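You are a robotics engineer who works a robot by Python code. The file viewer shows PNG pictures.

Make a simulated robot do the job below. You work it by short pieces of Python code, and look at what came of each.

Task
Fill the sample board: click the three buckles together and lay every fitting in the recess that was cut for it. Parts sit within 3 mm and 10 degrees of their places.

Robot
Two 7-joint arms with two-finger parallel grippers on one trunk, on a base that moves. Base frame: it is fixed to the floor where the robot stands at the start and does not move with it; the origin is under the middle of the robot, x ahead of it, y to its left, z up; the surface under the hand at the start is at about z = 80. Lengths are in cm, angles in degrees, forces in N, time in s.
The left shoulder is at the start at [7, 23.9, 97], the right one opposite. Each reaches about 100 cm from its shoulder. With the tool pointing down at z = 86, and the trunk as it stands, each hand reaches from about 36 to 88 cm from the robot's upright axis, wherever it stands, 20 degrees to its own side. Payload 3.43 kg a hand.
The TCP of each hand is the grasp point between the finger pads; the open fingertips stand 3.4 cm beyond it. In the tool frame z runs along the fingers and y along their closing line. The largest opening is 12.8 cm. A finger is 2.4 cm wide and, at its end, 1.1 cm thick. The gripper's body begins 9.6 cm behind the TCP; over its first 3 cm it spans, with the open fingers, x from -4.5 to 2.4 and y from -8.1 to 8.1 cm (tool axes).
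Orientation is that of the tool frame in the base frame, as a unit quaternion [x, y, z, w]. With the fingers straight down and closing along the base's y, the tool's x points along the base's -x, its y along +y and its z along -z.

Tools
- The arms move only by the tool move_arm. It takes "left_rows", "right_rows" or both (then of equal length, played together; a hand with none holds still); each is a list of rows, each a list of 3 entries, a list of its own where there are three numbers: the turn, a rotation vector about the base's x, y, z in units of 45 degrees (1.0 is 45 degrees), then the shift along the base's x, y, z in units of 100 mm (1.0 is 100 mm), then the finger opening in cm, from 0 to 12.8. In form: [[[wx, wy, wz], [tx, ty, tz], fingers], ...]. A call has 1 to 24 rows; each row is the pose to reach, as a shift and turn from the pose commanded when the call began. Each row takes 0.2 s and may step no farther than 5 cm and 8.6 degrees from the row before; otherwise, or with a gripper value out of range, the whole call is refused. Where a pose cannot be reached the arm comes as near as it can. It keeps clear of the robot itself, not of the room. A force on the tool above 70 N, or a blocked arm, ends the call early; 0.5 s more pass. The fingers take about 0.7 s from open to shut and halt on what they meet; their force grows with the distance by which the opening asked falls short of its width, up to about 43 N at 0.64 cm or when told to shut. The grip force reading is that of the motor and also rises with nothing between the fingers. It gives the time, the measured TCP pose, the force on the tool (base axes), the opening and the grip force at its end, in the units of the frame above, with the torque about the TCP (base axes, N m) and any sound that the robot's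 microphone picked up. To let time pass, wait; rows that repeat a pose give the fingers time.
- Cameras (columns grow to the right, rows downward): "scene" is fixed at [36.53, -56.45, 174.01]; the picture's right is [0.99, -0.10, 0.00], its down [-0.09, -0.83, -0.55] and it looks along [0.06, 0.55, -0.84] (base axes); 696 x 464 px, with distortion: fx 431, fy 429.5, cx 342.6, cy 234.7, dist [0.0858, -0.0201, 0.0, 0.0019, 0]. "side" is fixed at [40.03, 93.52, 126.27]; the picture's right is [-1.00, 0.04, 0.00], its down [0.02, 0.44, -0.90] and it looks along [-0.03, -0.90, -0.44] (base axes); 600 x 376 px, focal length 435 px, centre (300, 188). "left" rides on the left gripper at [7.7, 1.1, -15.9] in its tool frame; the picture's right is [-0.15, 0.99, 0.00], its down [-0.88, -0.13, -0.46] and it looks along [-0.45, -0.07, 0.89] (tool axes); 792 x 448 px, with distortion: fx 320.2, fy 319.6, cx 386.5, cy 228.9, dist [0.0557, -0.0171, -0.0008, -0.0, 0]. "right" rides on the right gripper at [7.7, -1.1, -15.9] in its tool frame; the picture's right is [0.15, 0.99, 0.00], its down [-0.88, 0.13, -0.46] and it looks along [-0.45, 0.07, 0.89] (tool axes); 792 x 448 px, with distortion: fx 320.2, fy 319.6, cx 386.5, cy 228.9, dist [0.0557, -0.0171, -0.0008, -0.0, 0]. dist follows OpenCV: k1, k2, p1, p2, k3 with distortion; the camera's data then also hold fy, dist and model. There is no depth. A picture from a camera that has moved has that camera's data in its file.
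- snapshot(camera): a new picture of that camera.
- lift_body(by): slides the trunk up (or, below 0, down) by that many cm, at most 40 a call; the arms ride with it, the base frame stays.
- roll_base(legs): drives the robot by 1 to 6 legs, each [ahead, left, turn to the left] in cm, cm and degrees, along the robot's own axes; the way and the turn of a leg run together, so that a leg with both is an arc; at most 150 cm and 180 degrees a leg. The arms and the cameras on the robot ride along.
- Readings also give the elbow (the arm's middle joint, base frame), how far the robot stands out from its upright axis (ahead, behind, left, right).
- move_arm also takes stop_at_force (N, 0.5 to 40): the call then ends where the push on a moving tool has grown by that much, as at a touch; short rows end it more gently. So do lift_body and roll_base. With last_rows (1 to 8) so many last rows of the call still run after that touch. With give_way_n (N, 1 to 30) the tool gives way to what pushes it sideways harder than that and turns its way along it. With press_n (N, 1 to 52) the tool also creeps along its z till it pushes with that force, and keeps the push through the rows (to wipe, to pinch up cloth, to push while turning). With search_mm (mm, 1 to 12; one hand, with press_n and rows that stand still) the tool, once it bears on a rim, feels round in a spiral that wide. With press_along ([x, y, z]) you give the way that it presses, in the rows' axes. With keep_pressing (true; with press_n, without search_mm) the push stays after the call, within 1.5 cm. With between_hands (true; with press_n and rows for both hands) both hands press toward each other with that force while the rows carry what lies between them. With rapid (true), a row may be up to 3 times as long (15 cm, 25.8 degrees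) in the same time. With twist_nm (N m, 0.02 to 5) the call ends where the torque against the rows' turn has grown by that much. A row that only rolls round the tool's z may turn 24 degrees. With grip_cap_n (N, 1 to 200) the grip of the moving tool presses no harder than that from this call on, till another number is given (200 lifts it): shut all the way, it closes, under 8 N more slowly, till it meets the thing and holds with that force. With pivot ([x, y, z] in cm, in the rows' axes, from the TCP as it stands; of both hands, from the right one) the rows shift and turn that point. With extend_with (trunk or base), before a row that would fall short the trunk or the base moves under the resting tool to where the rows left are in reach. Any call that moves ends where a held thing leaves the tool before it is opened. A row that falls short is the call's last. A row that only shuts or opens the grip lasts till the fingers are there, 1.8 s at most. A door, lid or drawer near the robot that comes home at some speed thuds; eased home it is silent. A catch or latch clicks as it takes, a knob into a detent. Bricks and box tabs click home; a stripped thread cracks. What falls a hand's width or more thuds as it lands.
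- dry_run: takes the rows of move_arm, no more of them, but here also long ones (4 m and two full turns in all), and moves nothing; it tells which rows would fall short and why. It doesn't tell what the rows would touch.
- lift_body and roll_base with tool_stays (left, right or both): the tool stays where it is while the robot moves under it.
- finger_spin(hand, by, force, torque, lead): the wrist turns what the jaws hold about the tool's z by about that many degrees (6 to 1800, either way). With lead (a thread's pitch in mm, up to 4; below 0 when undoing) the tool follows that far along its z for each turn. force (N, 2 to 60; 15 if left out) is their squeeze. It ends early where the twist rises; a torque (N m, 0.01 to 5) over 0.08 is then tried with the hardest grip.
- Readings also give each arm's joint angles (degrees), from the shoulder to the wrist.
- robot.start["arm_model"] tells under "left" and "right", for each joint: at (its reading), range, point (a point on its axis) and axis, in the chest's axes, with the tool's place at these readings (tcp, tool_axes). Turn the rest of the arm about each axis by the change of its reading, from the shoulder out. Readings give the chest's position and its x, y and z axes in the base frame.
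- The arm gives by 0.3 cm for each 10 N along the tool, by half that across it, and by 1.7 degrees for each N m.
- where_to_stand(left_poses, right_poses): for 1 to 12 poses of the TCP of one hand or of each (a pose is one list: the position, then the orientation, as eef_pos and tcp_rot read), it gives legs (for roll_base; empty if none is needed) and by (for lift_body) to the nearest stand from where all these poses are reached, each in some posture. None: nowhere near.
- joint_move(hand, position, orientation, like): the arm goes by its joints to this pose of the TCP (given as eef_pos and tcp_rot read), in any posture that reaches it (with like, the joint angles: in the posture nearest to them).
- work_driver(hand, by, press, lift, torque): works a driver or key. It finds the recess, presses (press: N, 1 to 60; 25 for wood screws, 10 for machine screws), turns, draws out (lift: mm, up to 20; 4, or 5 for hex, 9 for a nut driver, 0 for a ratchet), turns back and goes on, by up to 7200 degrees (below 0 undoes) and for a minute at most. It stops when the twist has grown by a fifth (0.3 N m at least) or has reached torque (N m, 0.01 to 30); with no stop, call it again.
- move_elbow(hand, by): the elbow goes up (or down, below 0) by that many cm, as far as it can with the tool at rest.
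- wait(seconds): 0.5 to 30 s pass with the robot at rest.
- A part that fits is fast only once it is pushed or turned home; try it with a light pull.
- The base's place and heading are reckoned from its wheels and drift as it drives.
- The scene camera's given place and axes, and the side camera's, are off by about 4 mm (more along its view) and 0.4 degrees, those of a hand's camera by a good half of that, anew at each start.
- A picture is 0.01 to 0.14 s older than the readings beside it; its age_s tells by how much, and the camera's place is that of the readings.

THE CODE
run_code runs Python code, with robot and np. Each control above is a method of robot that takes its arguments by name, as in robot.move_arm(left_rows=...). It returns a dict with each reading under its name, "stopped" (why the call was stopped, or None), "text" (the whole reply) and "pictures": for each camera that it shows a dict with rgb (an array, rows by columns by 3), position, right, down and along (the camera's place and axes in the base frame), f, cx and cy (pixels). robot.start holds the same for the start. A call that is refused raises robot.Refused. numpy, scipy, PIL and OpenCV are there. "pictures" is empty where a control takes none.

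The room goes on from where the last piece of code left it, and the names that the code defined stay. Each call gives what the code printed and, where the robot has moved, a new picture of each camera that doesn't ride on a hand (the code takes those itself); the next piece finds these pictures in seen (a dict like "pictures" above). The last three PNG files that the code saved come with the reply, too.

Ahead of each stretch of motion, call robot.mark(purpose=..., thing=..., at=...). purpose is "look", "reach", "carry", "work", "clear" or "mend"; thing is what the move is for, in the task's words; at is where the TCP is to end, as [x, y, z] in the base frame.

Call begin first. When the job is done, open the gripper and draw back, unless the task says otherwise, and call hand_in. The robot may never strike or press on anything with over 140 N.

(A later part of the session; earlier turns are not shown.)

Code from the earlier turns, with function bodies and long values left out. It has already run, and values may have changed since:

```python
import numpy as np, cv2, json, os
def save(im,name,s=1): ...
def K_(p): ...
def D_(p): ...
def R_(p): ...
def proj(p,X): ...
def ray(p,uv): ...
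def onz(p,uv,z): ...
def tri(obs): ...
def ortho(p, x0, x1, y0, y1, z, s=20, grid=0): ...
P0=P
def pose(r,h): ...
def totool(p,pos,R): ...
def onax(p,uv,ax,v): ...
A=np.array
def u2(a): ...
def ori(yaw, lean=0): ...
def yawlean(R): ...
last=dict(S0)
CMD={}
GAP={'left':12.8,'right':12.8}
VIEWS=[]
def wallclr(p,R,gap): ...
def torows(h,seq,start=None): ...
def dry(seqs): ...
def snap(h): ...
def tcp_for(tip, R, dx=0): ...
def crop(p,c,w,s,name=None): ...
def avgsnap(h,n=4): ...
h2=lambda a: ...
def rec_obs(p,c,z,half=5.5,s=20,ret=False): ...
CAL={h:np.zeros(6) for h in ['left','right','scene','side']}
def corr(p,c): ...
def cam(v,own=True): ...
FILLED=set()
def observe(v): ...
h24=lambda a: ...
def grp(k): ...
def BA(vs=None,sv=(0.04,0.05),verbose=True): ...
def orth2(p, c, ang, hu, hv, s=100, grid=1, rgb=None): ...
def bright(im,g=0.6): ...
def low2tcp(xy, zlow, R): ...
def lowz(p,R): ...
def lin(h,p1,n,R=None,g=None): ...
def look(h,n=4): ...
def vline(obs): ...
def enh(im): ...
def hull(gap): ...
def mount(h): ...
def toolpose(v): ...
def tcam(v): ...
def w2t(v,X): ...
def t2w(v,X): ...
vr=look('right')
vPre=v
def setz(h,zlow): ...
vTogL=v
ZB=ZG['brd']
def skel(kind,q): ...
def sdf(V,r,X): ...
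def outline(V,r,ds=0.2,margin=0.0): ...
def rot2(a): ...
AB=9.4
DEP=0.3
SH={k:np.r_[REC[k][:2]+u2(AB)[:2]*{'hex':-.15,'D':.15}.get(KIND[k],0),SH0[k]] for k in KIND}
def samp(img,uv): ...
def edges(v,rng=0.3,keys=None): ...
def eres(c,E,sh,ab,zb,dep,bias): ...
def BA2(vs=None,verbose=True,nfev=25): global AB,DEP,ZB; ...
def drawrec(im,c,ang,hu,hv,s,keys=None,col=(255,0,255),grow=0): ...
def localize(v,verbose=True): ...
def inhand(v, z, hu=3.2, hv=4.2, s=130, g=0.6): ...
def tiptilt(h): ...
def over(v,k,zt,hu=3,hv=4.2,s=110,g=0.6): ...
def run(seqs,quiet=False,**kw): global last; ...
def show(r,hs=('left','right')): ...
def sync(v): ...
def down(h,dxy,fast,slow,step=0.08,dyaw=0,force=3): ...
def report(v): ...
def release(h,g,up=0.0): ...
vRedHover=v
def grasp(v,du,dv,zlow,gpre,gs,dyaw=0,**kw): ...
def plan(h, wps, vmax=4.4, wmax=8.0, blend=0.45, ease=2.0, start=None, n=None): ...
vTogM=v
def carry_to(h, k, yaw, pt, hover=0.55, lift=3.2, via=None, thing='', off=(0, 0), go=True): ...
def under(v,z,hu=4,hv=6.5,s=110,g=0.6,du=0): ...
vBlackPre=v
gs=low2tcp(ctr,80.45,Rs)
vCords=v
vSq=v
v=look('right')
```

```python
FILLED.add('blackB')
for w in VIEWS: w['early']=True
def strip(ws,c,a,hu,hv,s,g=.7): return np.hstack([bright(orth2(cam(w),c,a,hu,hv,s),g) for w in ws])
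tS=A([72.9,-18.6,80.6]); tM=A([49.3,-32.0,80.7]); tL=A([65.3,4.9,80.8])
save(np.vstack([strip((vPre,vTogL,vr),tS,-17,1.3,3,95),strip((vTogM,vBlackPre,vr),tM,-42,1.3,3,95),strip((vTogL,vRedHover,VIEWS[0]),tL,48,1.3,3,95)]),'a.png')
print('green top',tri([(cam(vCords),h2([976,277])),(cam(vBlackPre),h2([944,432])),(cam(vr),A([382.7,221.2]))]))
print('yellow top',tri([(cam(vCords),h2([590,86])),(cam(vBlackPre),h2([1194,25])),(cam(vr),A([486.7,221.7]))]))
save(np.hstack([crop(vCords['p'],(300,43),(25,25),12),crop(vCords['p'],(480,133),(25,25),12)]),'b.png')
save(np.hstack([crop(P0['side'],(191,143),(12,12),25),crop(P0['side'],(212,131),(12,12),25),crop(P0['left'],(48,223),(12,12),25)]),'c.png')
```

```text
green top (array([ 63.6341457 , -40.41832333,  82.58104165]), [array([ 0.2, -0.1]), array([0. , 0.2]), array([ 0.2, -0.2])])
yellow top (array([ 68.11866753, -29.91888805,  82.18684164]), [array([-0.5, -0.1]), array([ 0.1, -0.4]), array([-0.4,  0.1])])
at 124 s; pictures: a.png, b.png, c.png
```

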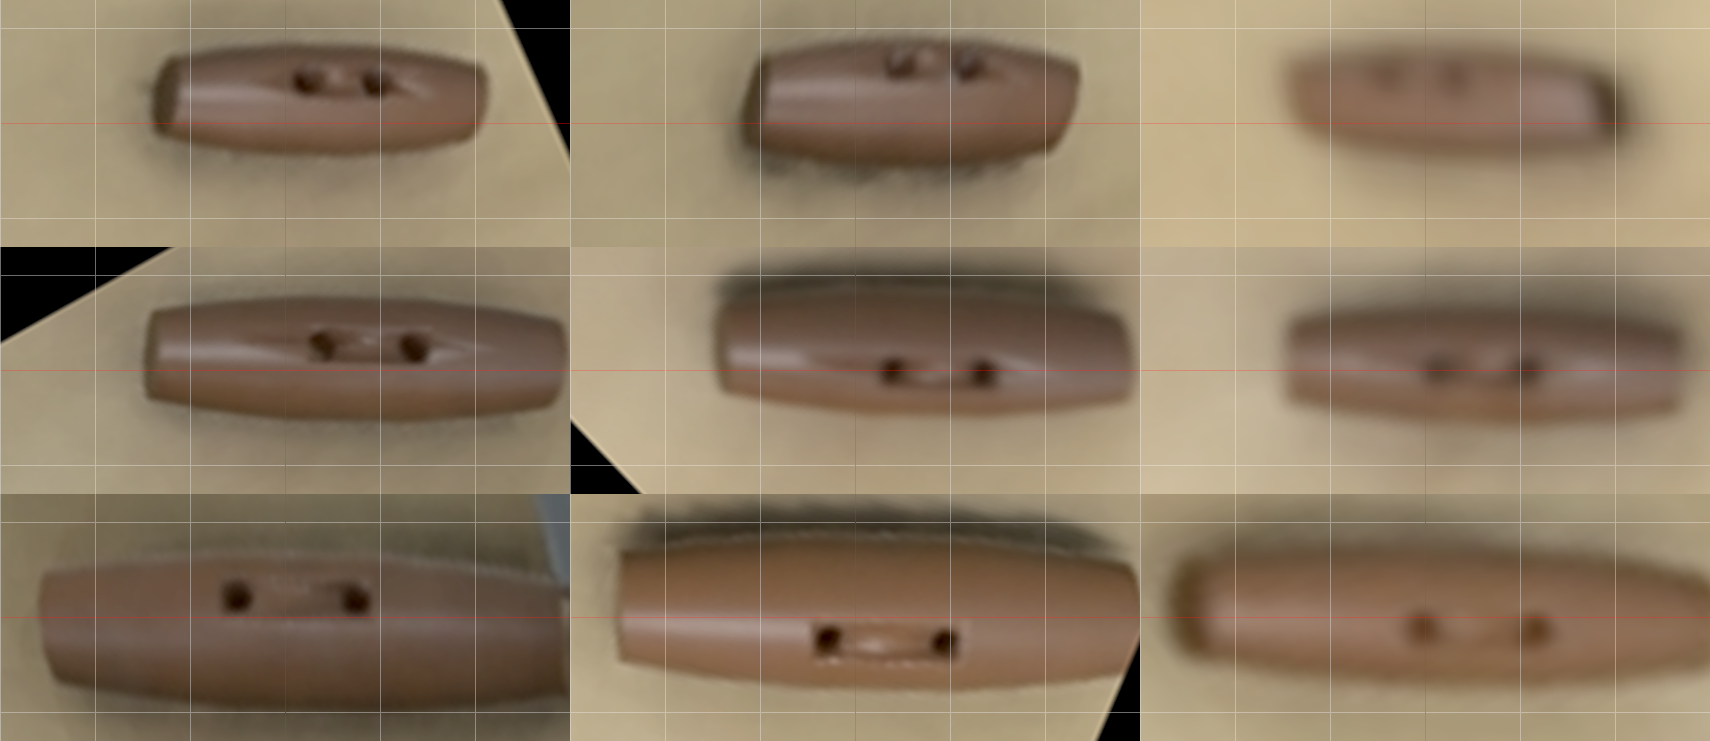

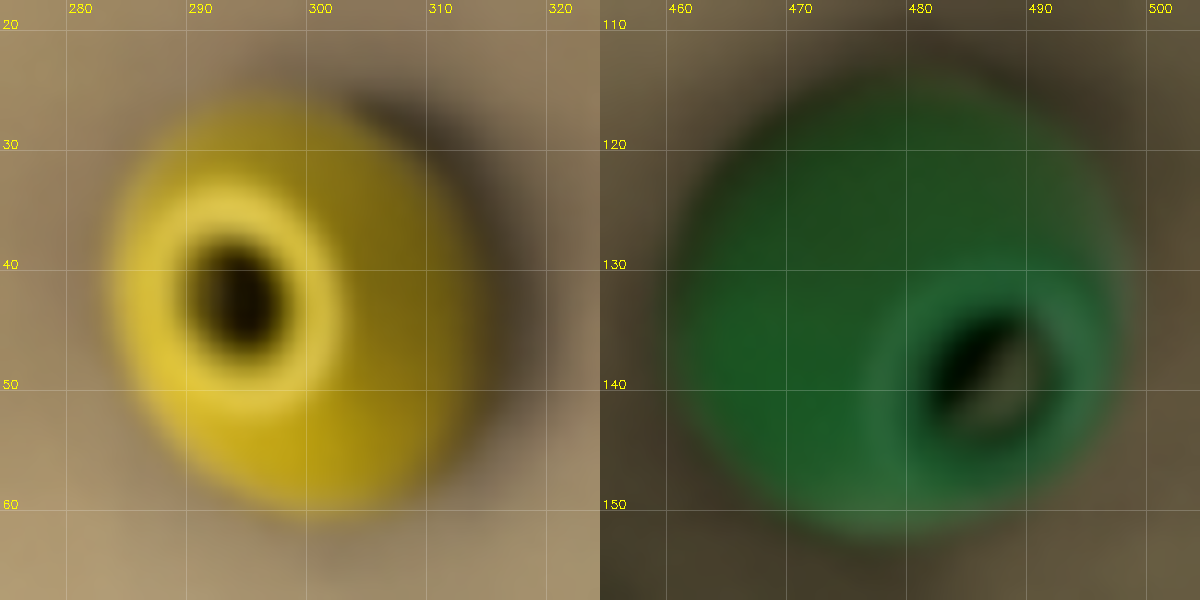

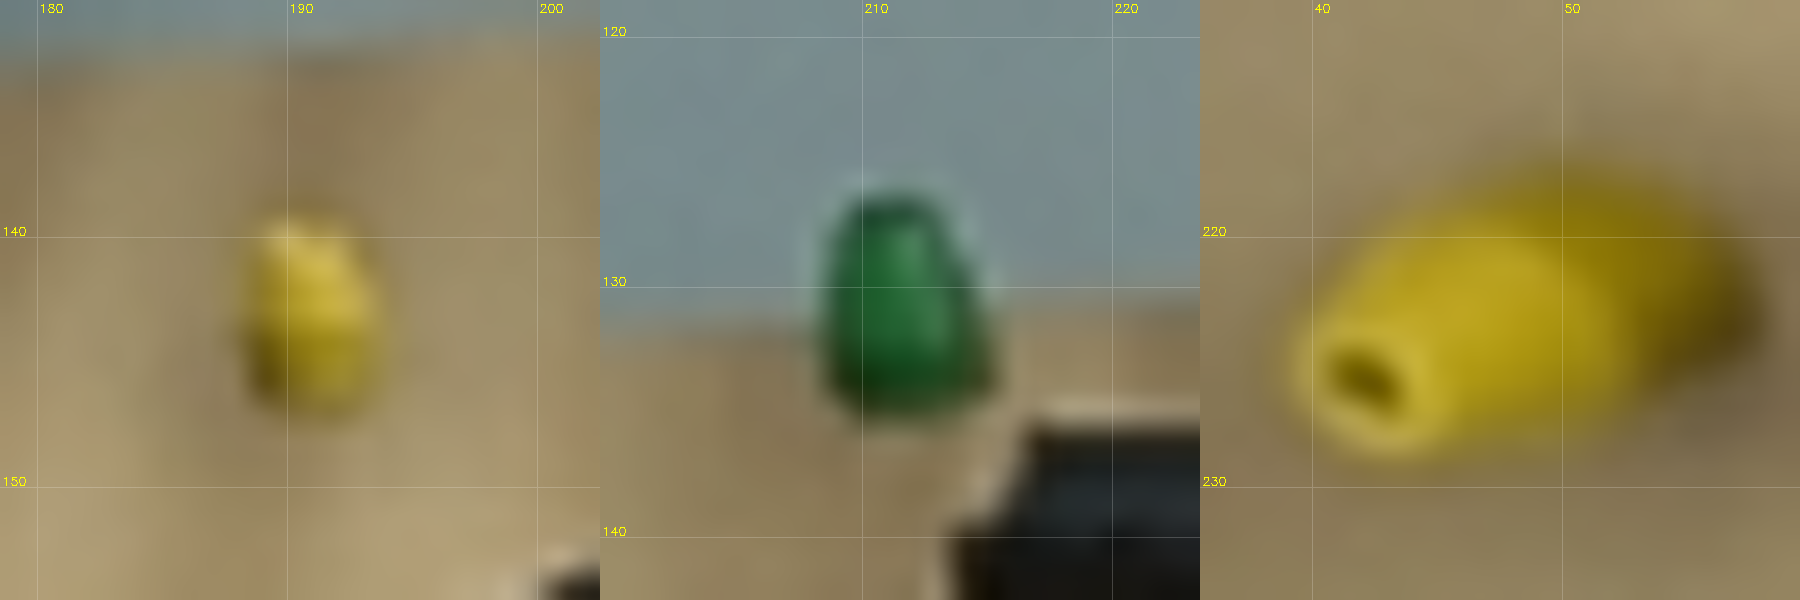

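```python
tS=tS+0.22*u2(-17)-0.4*u2(73); aS=-18.5
tM=tM+0.13*u2(-42)-0.75*u2(48); aTM=-43
tL=tL-0.1*u2(48)-0.2*u2(138); aTL=47
def leave_to(h,gopen,xy,yaw,zlow,gap,thing_from,thing,zc=85.0,lean=0,via=None,go=True,drop=1.2):
    # open, rise, and go on in one sweep to hover over the next part
    p0,R0=CMD[h]; y0=yawlean(R0)[0]; Rg=ori(yaw,lean); pg=low2tcp(xy,zlow,Rg); d=pg-p0; d[2]=0; e=d/np.linalg.norm(d)
    dy=(yaw-y0+180)%360-180 if via is None else via
    g0=GAP[h]; GAP[h]=gopen; zt=zc+3.4
    w=[(np.r_[(p0+0.3*e)[:2],zt],ori(y0+0.02*dy),gopen,1.8)]
    if abs(dy)>150: w.append((np.r_[((p0+pg)/2)[:2],zt],ori(y0+dy/2,lean/2),(gopen+gap)/2))
    w+=[(np.r_[(pg-0.6*e)[:2],max(zt,pg[2]+1.5)],ori(y0+0.97*dy,lean),gap),(pg,Rg,gap,1.5)]
    s=plan(h,w,vmax=4.3,blend=.5); GAP[h]=g0
    dd=robot.dry_run(**{h+'_rows':torows(h,[s[i] for i in np.unique(np.round(np.linspace(0,len(s)-1,min(24,len(s)))).astype(int))])})
    wc=min(wallclr(*x) for x in s); print(len(s),'rows, wall %.1f'%wc,dd['text'])
    if not go: return s
    assert 'every row is in reach' in dd['text'] and wc>0.3
    robot.mark(purpose='clear',thing=thing_from,at=p0.tolist())
    run({h:[(p0,R0,gopen)]},quiet=True)
    vv=look(h); localize(vv,False); REL.append(vv)
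    robot.mark(purpose='reach',thing=thing,at=(pg-[0,0,drop]).tolist())
    run({h:s}); v=look(h); localize(v); report(v); return v
REL=[]
v=leave_to('right',7.6,tS,aS,81.6,4.4,'black buckle','small toggle')
save(under(v,80.6,2.5,4,150),'a.png'); save(v['p']['rgb'],'b.png',2)
```

```text
17 rows, wall 2.2 every row is in reach
right t 130.5 p [ 73.12 -19.    84.8 ] ylr [-18.5, 0.2, -0.1] err [ 0.13  0.05 -0.2 ] F [0.1, -0.2, -0.1] gap 4.44 0.1 q [102.4, 25.8, -95.0, 68.9, -79.6, 94.4, -118.5]
few edges 0
tool [ 73.05 -18.99  84.78] [-18.44   0.2    0.03] low 81.37 vs cmd [ 0.06  0.06 -0.22]
at 131 s; pictures: scene, side, a.png, b.png
```

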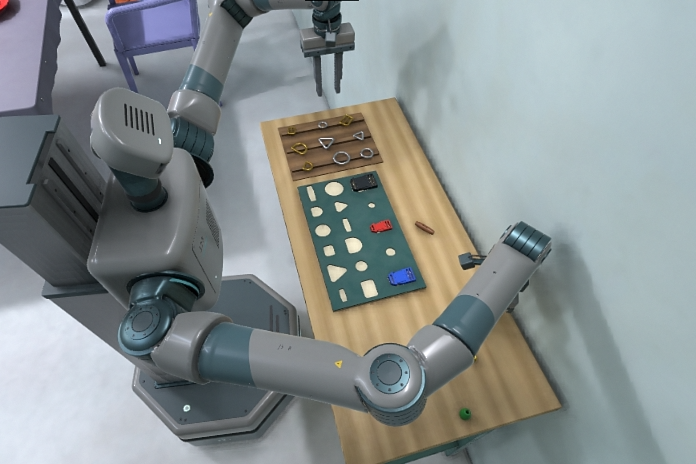

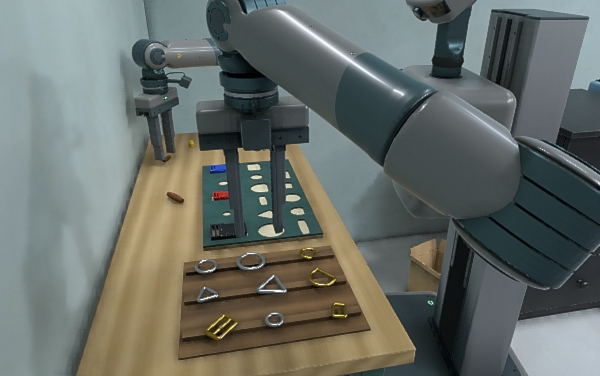

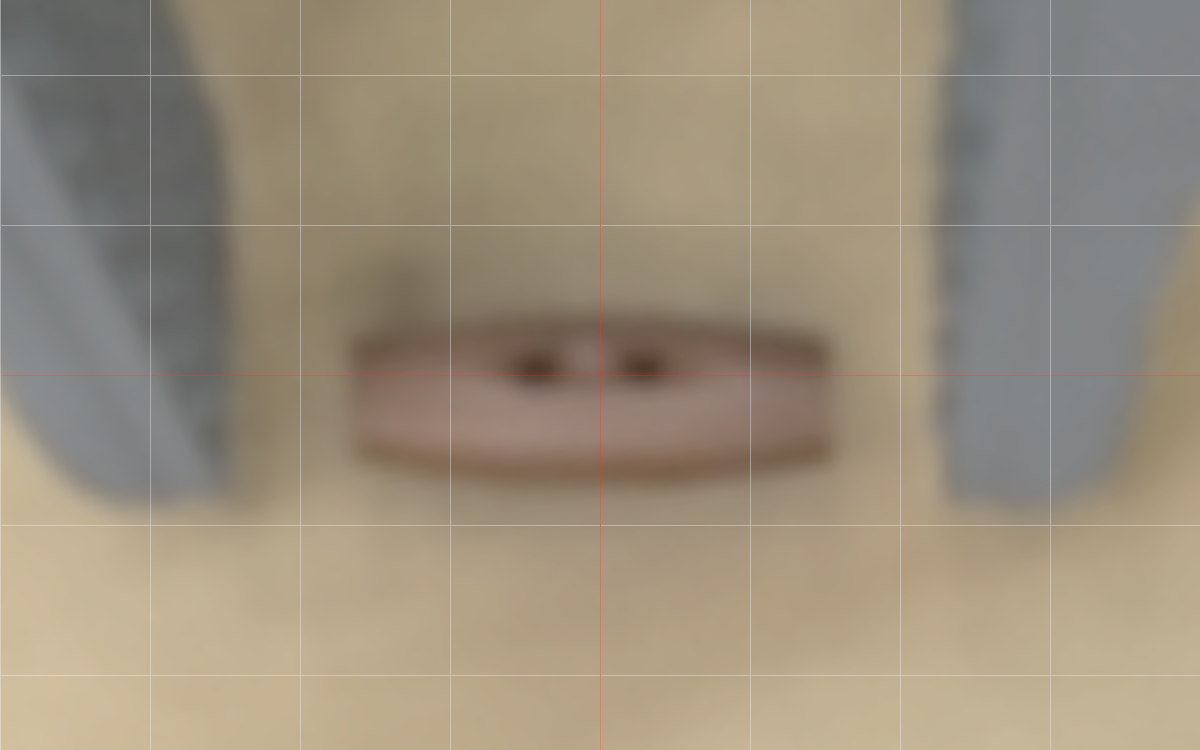

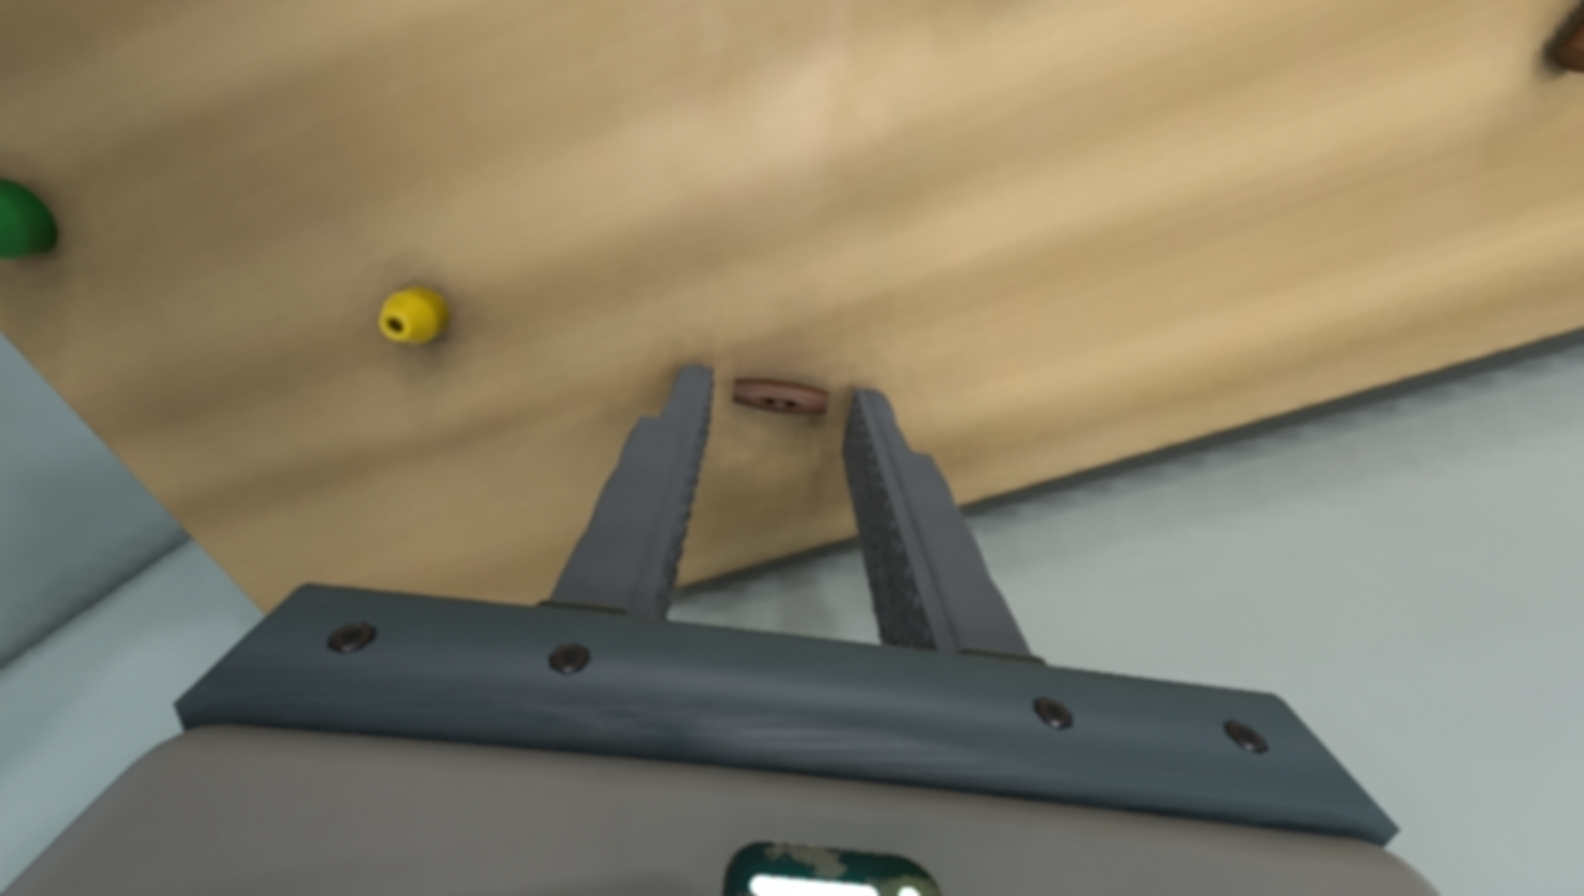

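```python
r=grasp(v,-0.17,0.0,80.33,3.8,[2.6],grip_cap_n=15)
v=look('right'); report(v); vSq=v
save(under(v,80.6,2.5,4,150),'a.png')
```

```text
right t 132.3 p [ 72.94 -18.91  83.87] ylr [-18.4, 0.4, -0.2] err [0.05 0.02 0.14] F [0.3, -0.6, 0.1] gap 3.16 12.5 q [101.8, 26.0, -95.1, 69.5, -79.9, 94.0, -118.2]
tool [ 73.02 -18.86  83.87] [-18.33   0.47  -0.13] low 80.46 vs cmd [0.13 0.07 0.13]
at 132 s; pictures: scene, side, a.png
```

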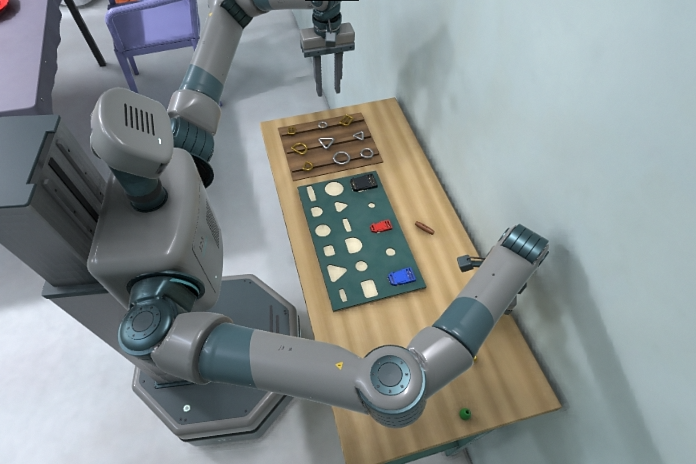

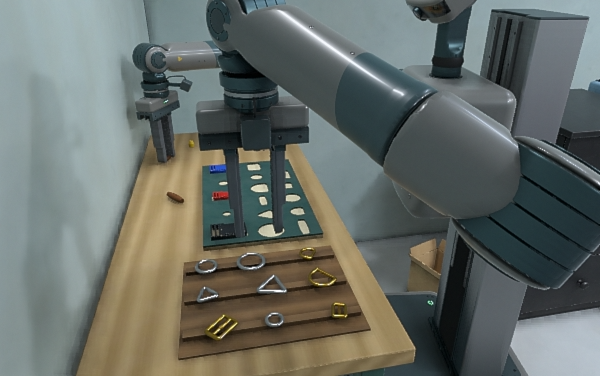

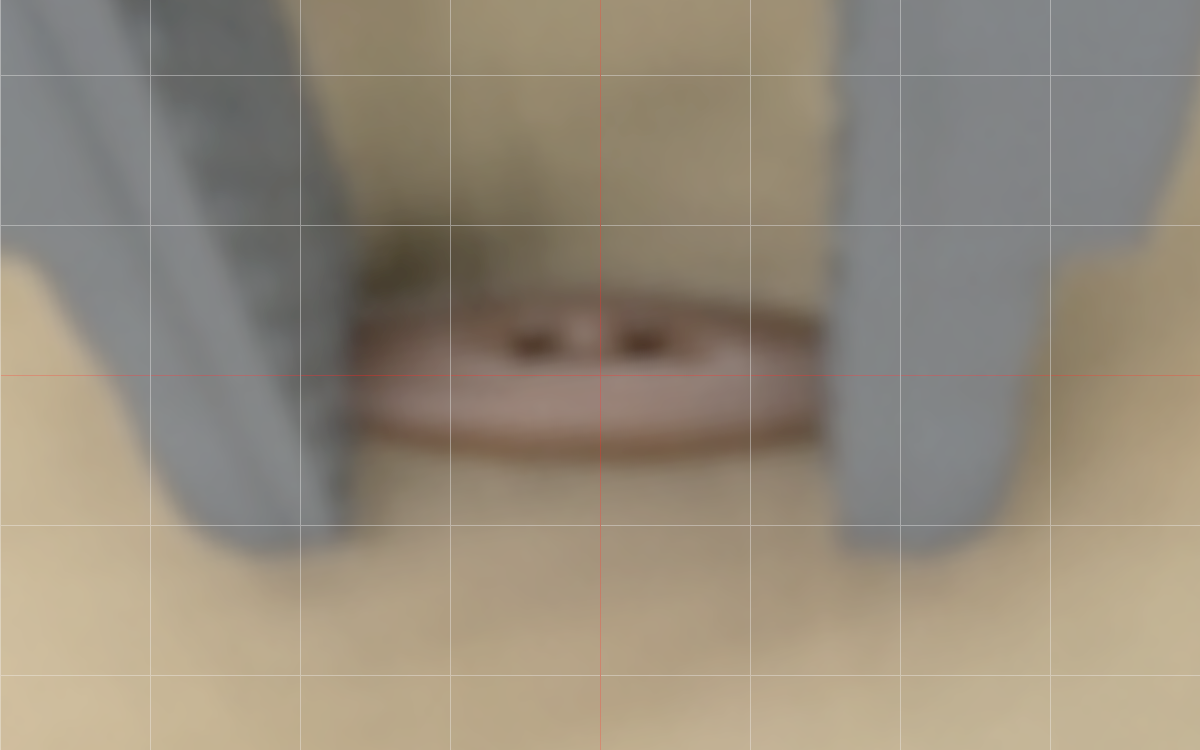

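```python
v=carry_to('right','togS',AB,[0.0,0.07,3.77],lift=4.0,thing='small toggle')
save(over(v,'togS',3.22,1.8,3,200),'c.png'); save(v['p']['rgb'],'b.png',2)
```

```text
13 rows, wall 2.3 every row is in reach
right t 135.3 p [ 42.13 -12.53  85.73] ylr [9.6, 0.4, -0.1] err [-0.   -0.06  0.21] F [0.9, 0.4, -0.3] gap 3.16 12.0 q [108.7, 35.7, -89.1, 130.7, -70.6, 89.2, -94.7]
loc 476 med 0.09 [-0.24  0.03 -0.1   0.05 -0.1   0.  ] {'ringL': 49, 'ringM': 56, 'slL': 51, 'slS': 48, 'triL': 60, 'triS': 46, 'dL': 80, 'dS': 53, 'togM': 33}
tool [ 42.12 -12.57  85.79] [ 9.74  0.37 -0.14] low 82.38 vs cmd [-0.01 -0.1   0.27]
at 135 s; pictures: scene, side, c.png, b.png
```

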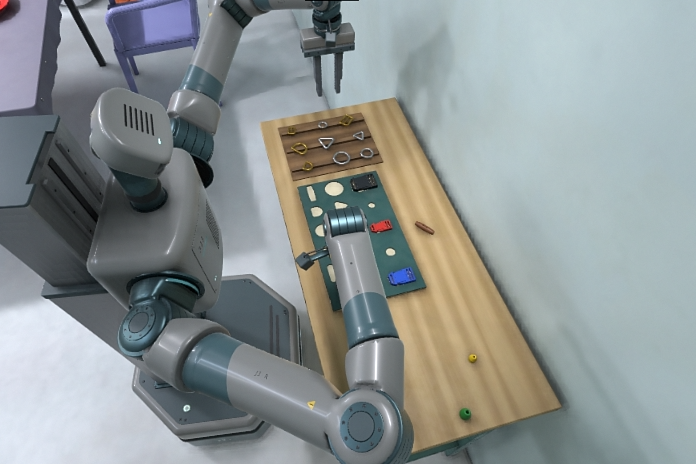

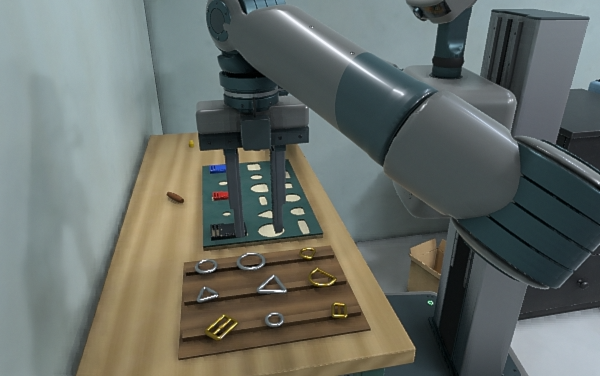

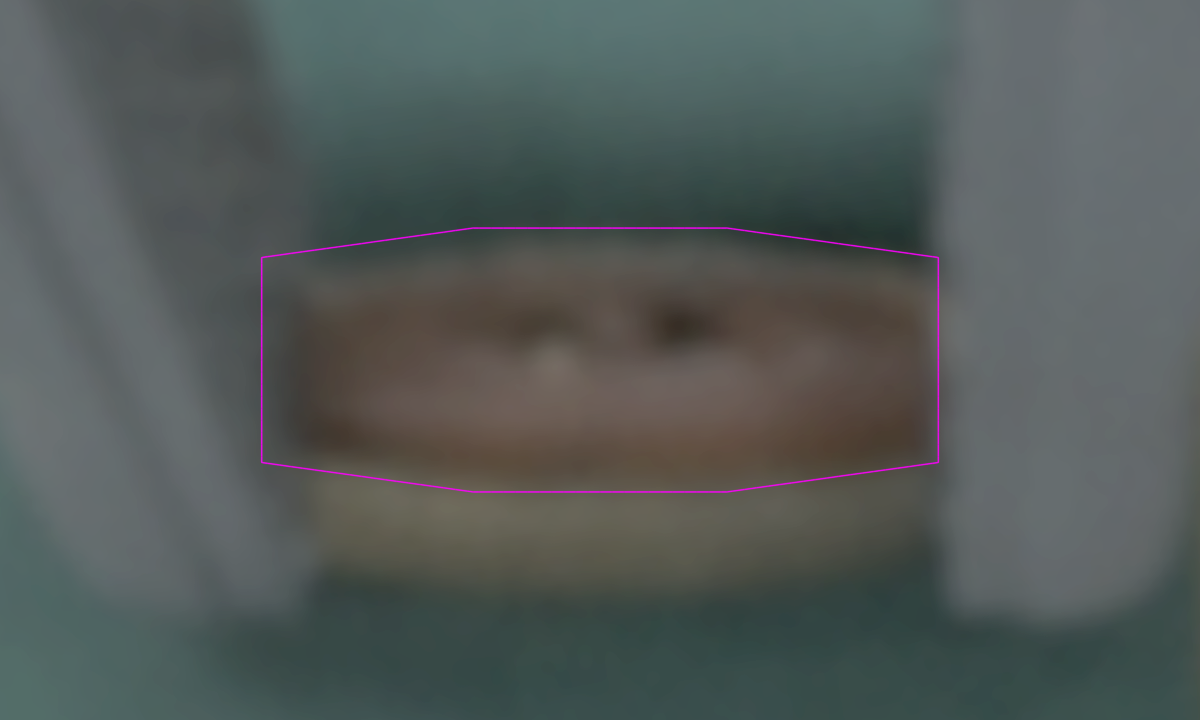

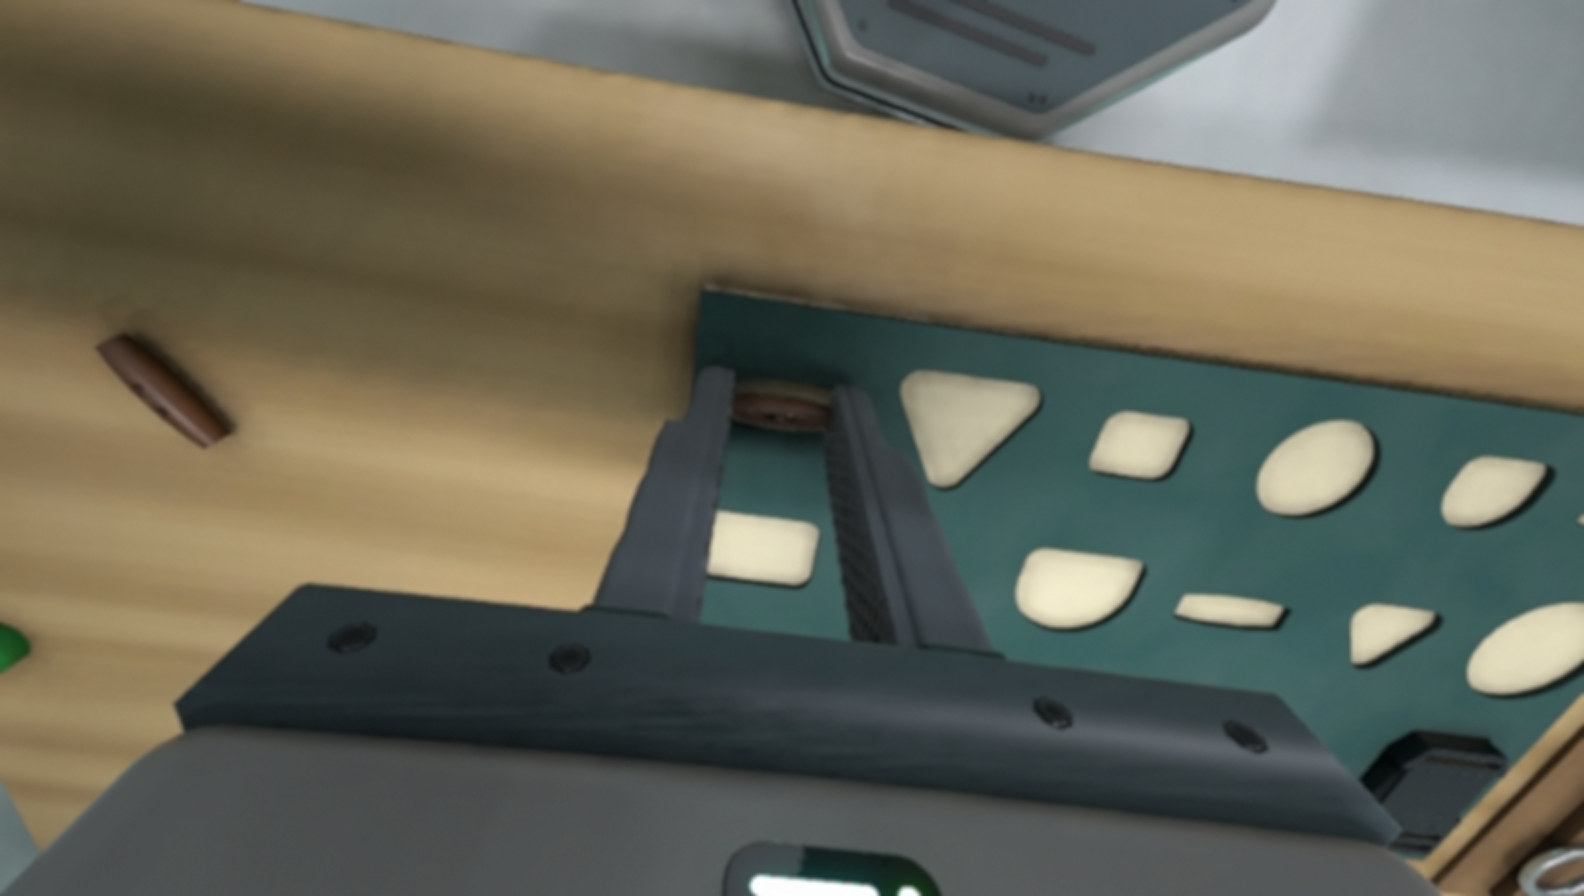

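```python
def put(v,du,dv,dyaw=0,zend=81.22,force=2.5):
    h=v['h']; a=yawlean(CMD[h][1])[0]; a=AB+round((a-AB)/90)*90 if abs((a-AB+45)%90-45)<8 else a
    dz=lowz(*toolpose(v))-zend
    r=down(h,du*u2(a)+dv*u2(a+90),max(dz-0.35,0.1),0.8,dyaw=dyaw,force=force)
    w=look(h); localize(w); report(w); sync(w); return w
v=put(v,0.01,0.085)
save(over(v,'togS',3.22,1.8,3,200),'c.png')
```

```text
right t 137.5 p [ 42.15 -12.45  84.71] ylr [9.6, 0.4, -0.1] err [0.03 0.04 0.  ] F [0.5, 0.0, 0.1] gap 3.16 12.5 q [107.6, 35.7, -89.6, 131.2, -72.0, 88.8, -94.4]
   ['stopped in row 8 (right hand): the force on the tool changed by as muc']
loc 458 med 0.09 [-0.08  0.08 -0.07 -0.06 -0.04  0.01] {'ringL': 40, 'ringM': 56, 'slL': 50, 'slS': 48, 'triL': 58, 'triS': 46, 'dL': 80, 'dS': 48, 'togM': 32}
tool [ 42.15 -12.52  84.79] [ 9.75  0.38 -0.07] low 81.38 vs cmd [ 0.03 -0.04  0.08]
at 137 s; pictures: scene, side, c.png
```

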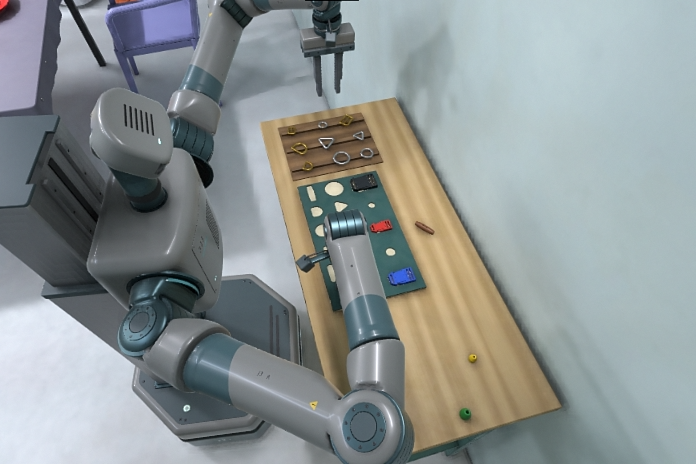

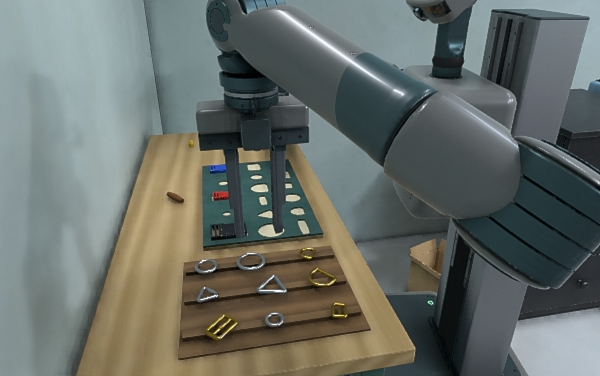

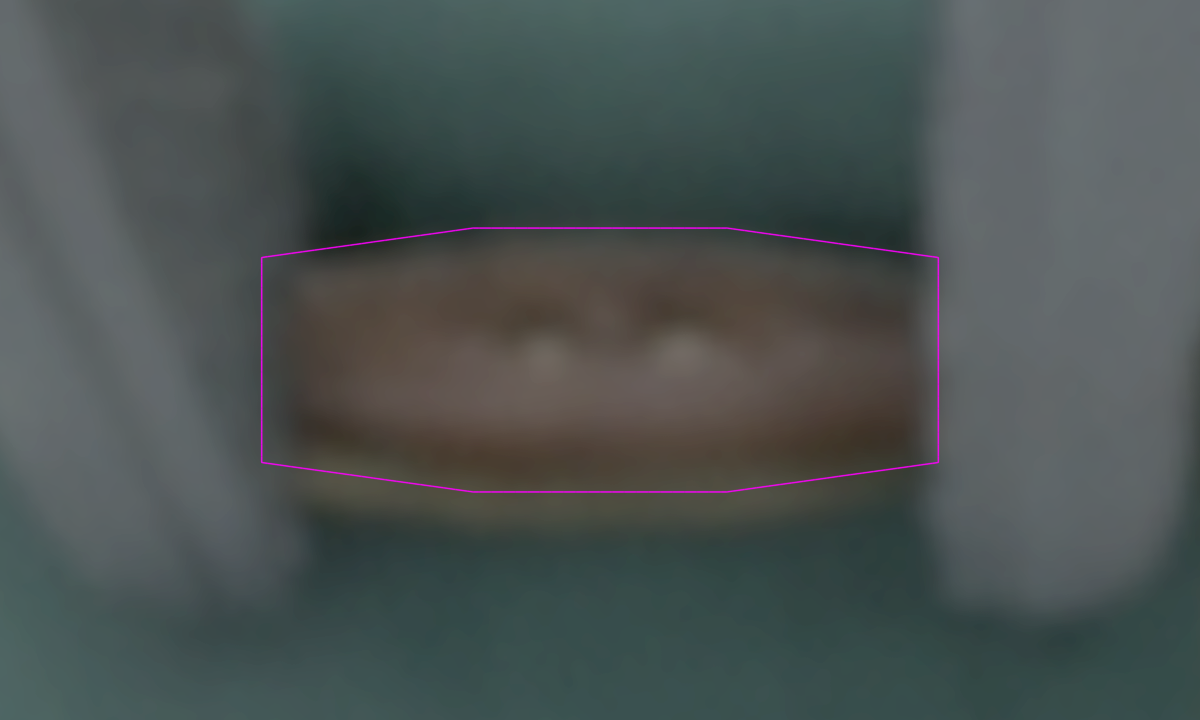

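```python
FILLED.add('togS')
for w in VIEWS: w['early']=True
v=leave_to('right',4.0,tM,aTM,81.75,5.4,'small toggle','middle toggle',zc=84.0)
def seat(w,k,z,hu=None,hv=None,s=130,g=.6):
    a=yawlean(toolpose(w)[1])[0] if w['h'] in('left','right') else AB; a=AB+round((a-AB)/90)*90; c=np.r_[SH[k][:2],z]; hu=hu or 2.8; hv=hv or 3.2
    return drawrec(bright(orth2(cam(w),c,a,hu,hv,s,0),g),c,a,hu,hv,s,[k])
save(np.hstack([under(v,80.7,2.0,4,130),seat(REL[-1],'togS',ZB-DEP+.55,2.0,2.6)]),'a.png')
```

```text
12 rows, wall 27.1 every row is in reach
right t 140.9 p [ 48.92 -32.51  85.1 ] ylr [-42.8, 0.6, 0.2] err [ 0.03  0.13 -0.05] F [0.3, 0.0, -0.3] gap 5.42 0.1 q [110.1, 61.5, -95.7, 120.8, -75.3, 95.0, -77.6]
loc 11 med 0.07 [-0.07 -0.06  0.03 -0.    0.01  0.02] {'slL': 11}
tool [ 48.89 -32.52  85.13] [-42.82   0.47   0.16] low 81.72 vs cmd [-0.    0.12 -0.02]
at 141 s; pictures: scene, side, a.png
```

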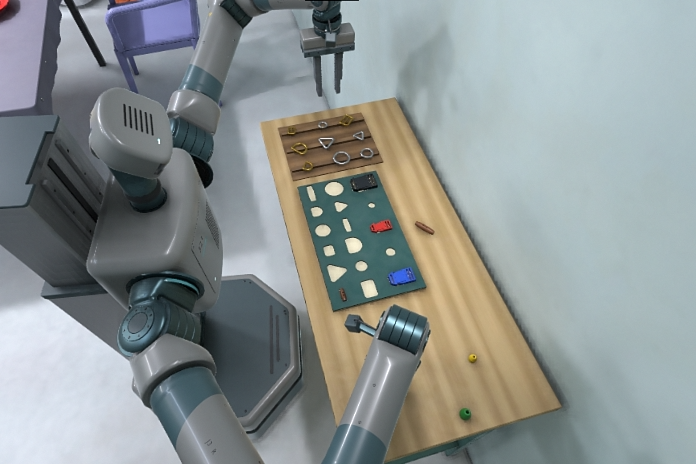

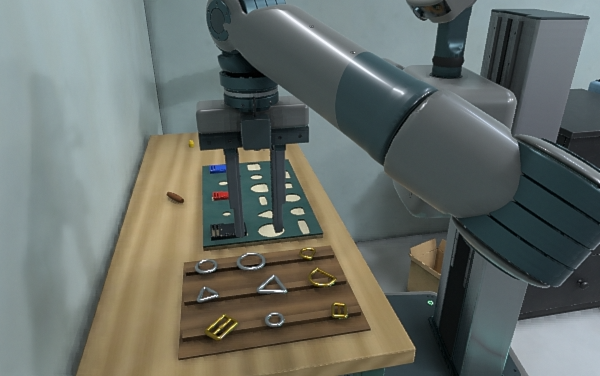

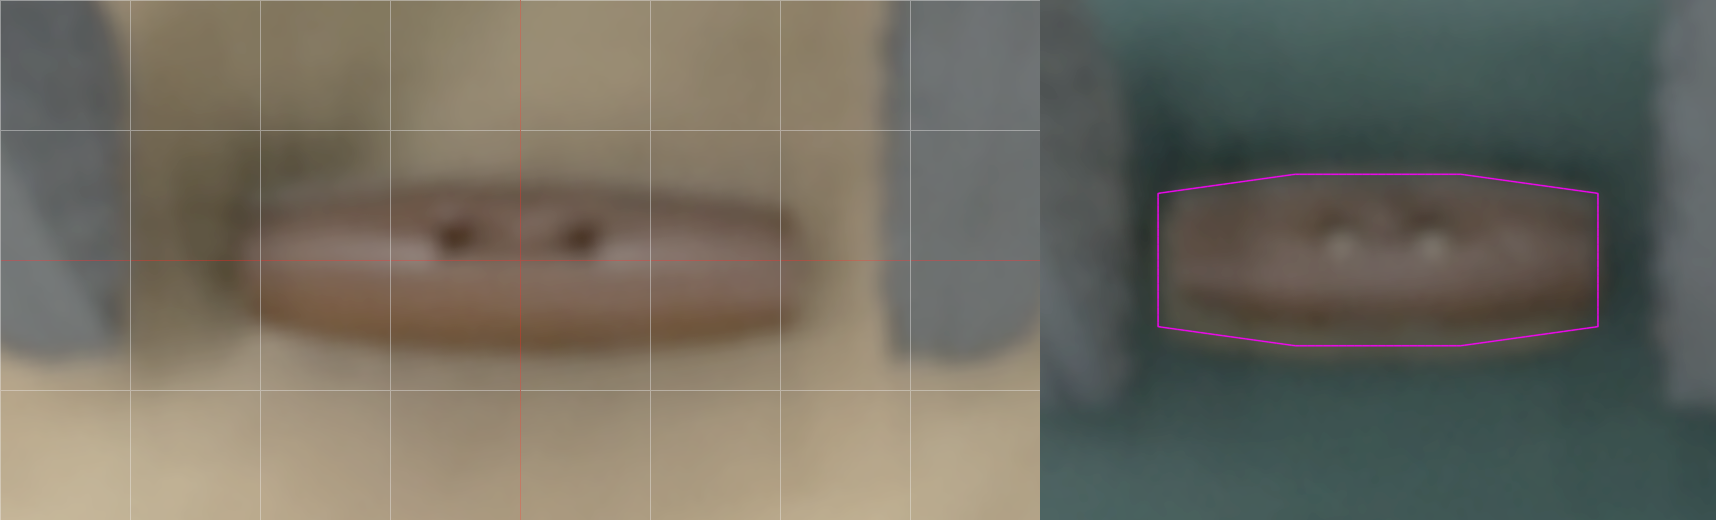

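```python
r=grasp(v,-0.07,-0.07,80.5,4.8,[3.6],dyaw=-0.4,grip_cap_n=15)
v=look('right'); localize(v); report(v); sync(v); vSq=v
a1=under(v,80.7,2.0,3.2,130); zt=3.4+lowz(*toolpose(v))-80.05
assert 4.0<last['right_finger_gap']<4.35
v=carry_to('right','togM',AB,[0.0,0.07,zt],lift=4.0,thing='middle toggle')
save(np.hstack([a1,over(v,'togM',zt-.65,2.0,3.2,130)]),'c.png')
```

```text
right t 143.0 p [ 48.72 -32.53  83.88] ylr [-43.4, 0.4, -0.0] err [-0.07 -0.   -0.03] F [0.0, -0.6, 0.3] gap 4.14 12.6 q [108.8, 61.7, -96.0, 121.7, -76.6, 94.2, -76.6]
loc 9 med 0.07 [ 0.   -0.01 -0.01 -0.   -0.    0.  ] {'slL': 9}
tool [ 48.75 -32.45  83.88] [-4.33e+01  2.60e-01  4.00e-02] low 80.48 vs cmd [-0.05  0.07 -0.03]
15 rows, wall 25.1 every row is in reach
right t 146.3 p [45.3   7.36 85.58] ylr [9.6, 0.5, -0.1] err [-0.04 -0.18  0.01] F [-0.3, 0.6, 0.2] gap 4.14 12.9 q [107.1, 7.7, -89.2, 108.1, -72.7, 87.6, -89.4]
loc 562 med 0.12 [-0.2  -0.14 -0.04 -0.08  0.   -0.02] {'yellow': 14, 'green': 33, 'ringL': 70, 'ringM': 56, 'ringS': 30, 'slL': 58, 'slS': 48, 'triL': 69, 'triS': 42, 'dL': 44, 'dS': 54, 'togL': 44}
tool [45.3   7.29 85.71] [9.69 0.48 0.03] low 82.30 vs cmd [-0.04 -0.24  0.14]
at 146 s; pictures: scene, side, c.png
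```

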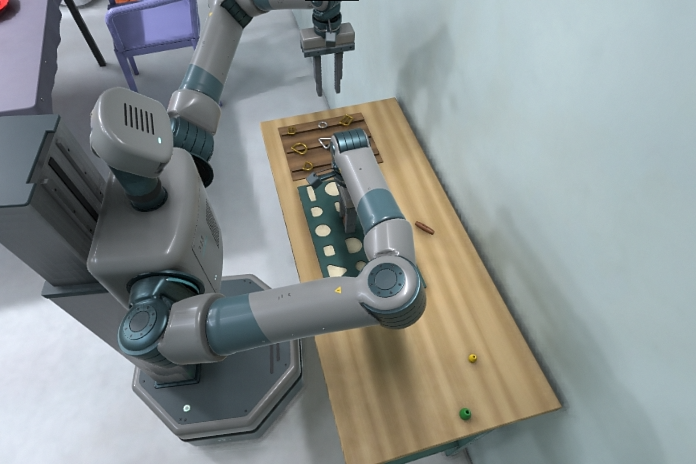

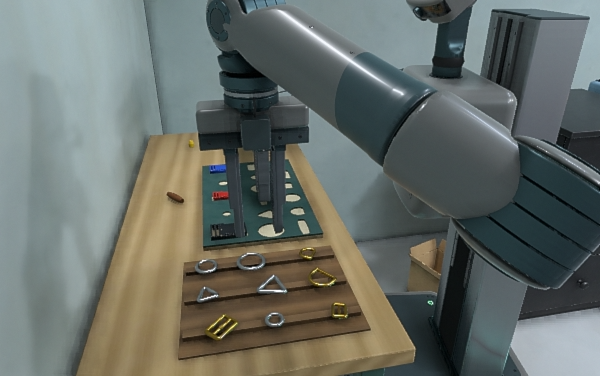

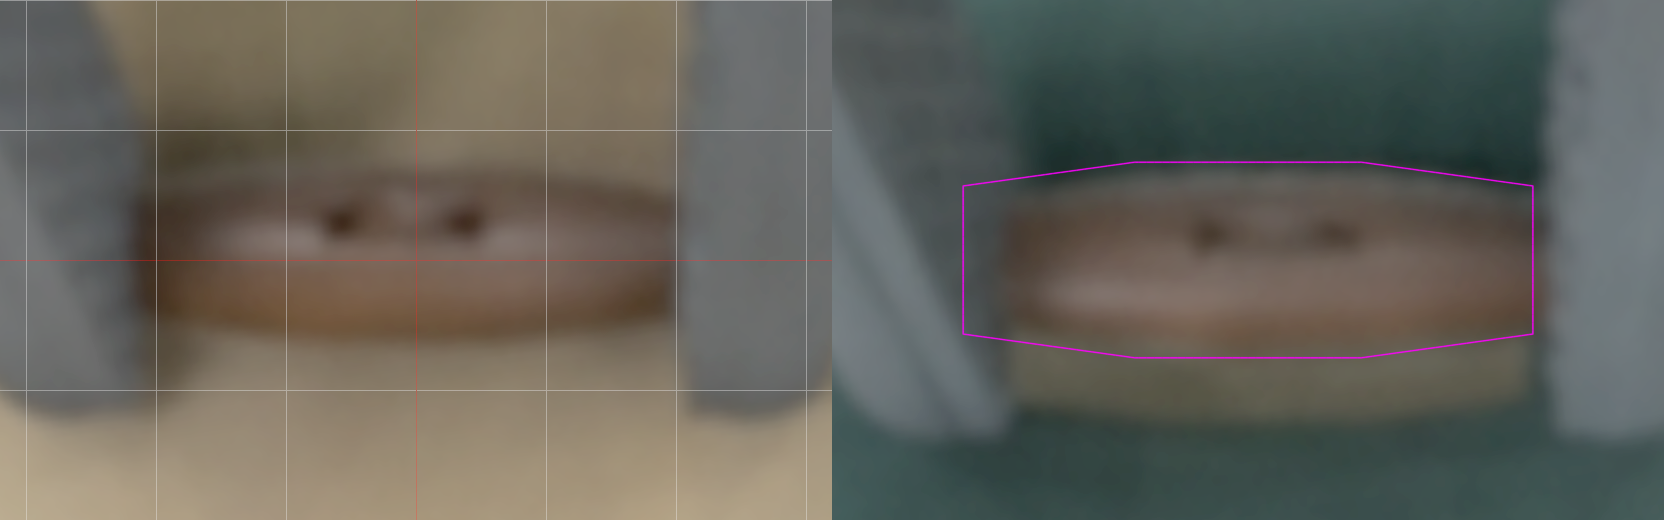

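```python
v=put(v,0.03,0.21,zend=81.3)
save(over(v,'togM',zt-.65,1.8,3.2,180),'c.png')
```

```text
right t 148.6 p [45.26  7.67 84.74] ylr [9.6, 0.3, 0.0] err [-0.03  0.17  0.  ] F [-0.3, -0.9, 0.5] gap 4.14 12.5 q [106.2, 7.3, -89.8, 108.3, -73.8, 87.1, -89.0]
   ['stopped in row 9 (right hand): the force on the tool changed by as muc']
loc 554 med 0.13 [-0.19  0.07 -0.15 -0.06  0.11  0.06] {'yellow': 10, 'green': 26, 'ringL': 70, 'ringM': 56, 'ringS': 32, 'slL': 59, 'slS': 48, 'triL': 69, 'triS': 40, 'dL': 46, 'dS': 54, 'togL': 44}
tool [45.3   7.57 84.74] [9.65 0.42 0.09] low 81.33 vs cmd [ 0.01  0.07 -0.  ]
at 149 s; pictures: scene, side, c.png
```

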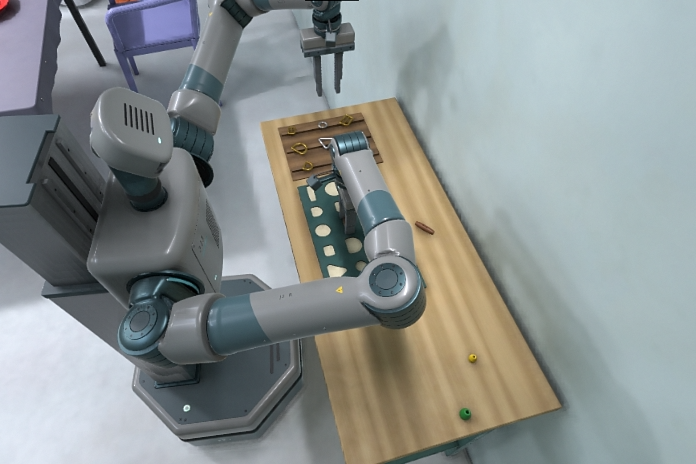

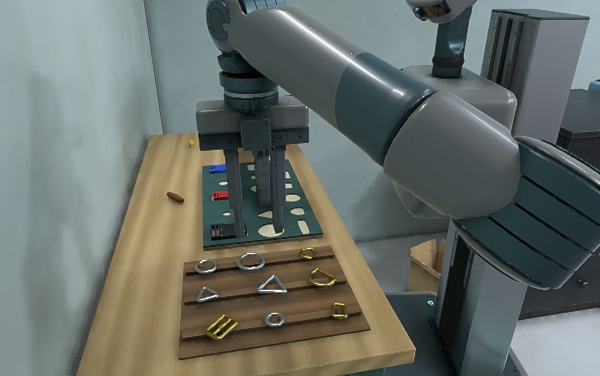

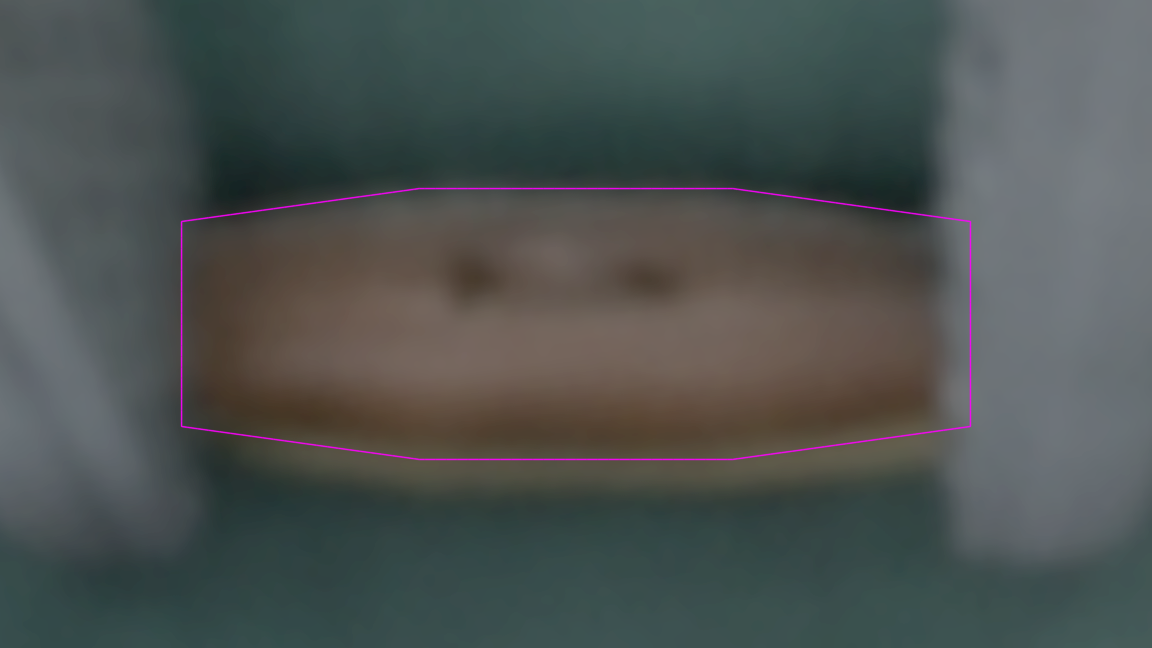

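```python
FILLED.add('togM')
for w in VIEWS: w['early']=True
cY=A([68.12,-29.92,82.19]); cG=A([63.63,-40.42,82.58])
v=leave_to('right',5.0,cY,-20,82.5,3.0,'middle toggle','yellow cord end',zc=84.8,drop=2.1)
save(np.hstack([under(v,82.19,2.2,2.2,130),under(v,80.15,2.2,2.2,130),seat(REL[-1],'togM',ZB-DEP+.65,2.2,2.6)]),'a.png')
```

```text
16 rows, wall 8.8 every row is in reach
right t 152.7 p [ 68.08 -29.94  85.84] ylr [-19.9, 0.3, 0.3] err [-0.04 -0.02 -0.06] F [0.3, 0.9, -0.1] gap 3.24 0.0 q [103.7, 41.1, -93.6, 81.7, -80.2, 96.6, -119.2]
few edges 0
tool [ 68.14 -29.91  85.96] [-19.85   0.21   0.36] low 82.56 vs cmd [0.02 0.01 0.06]
at 153 s; pictures: scene, side, a.png
```

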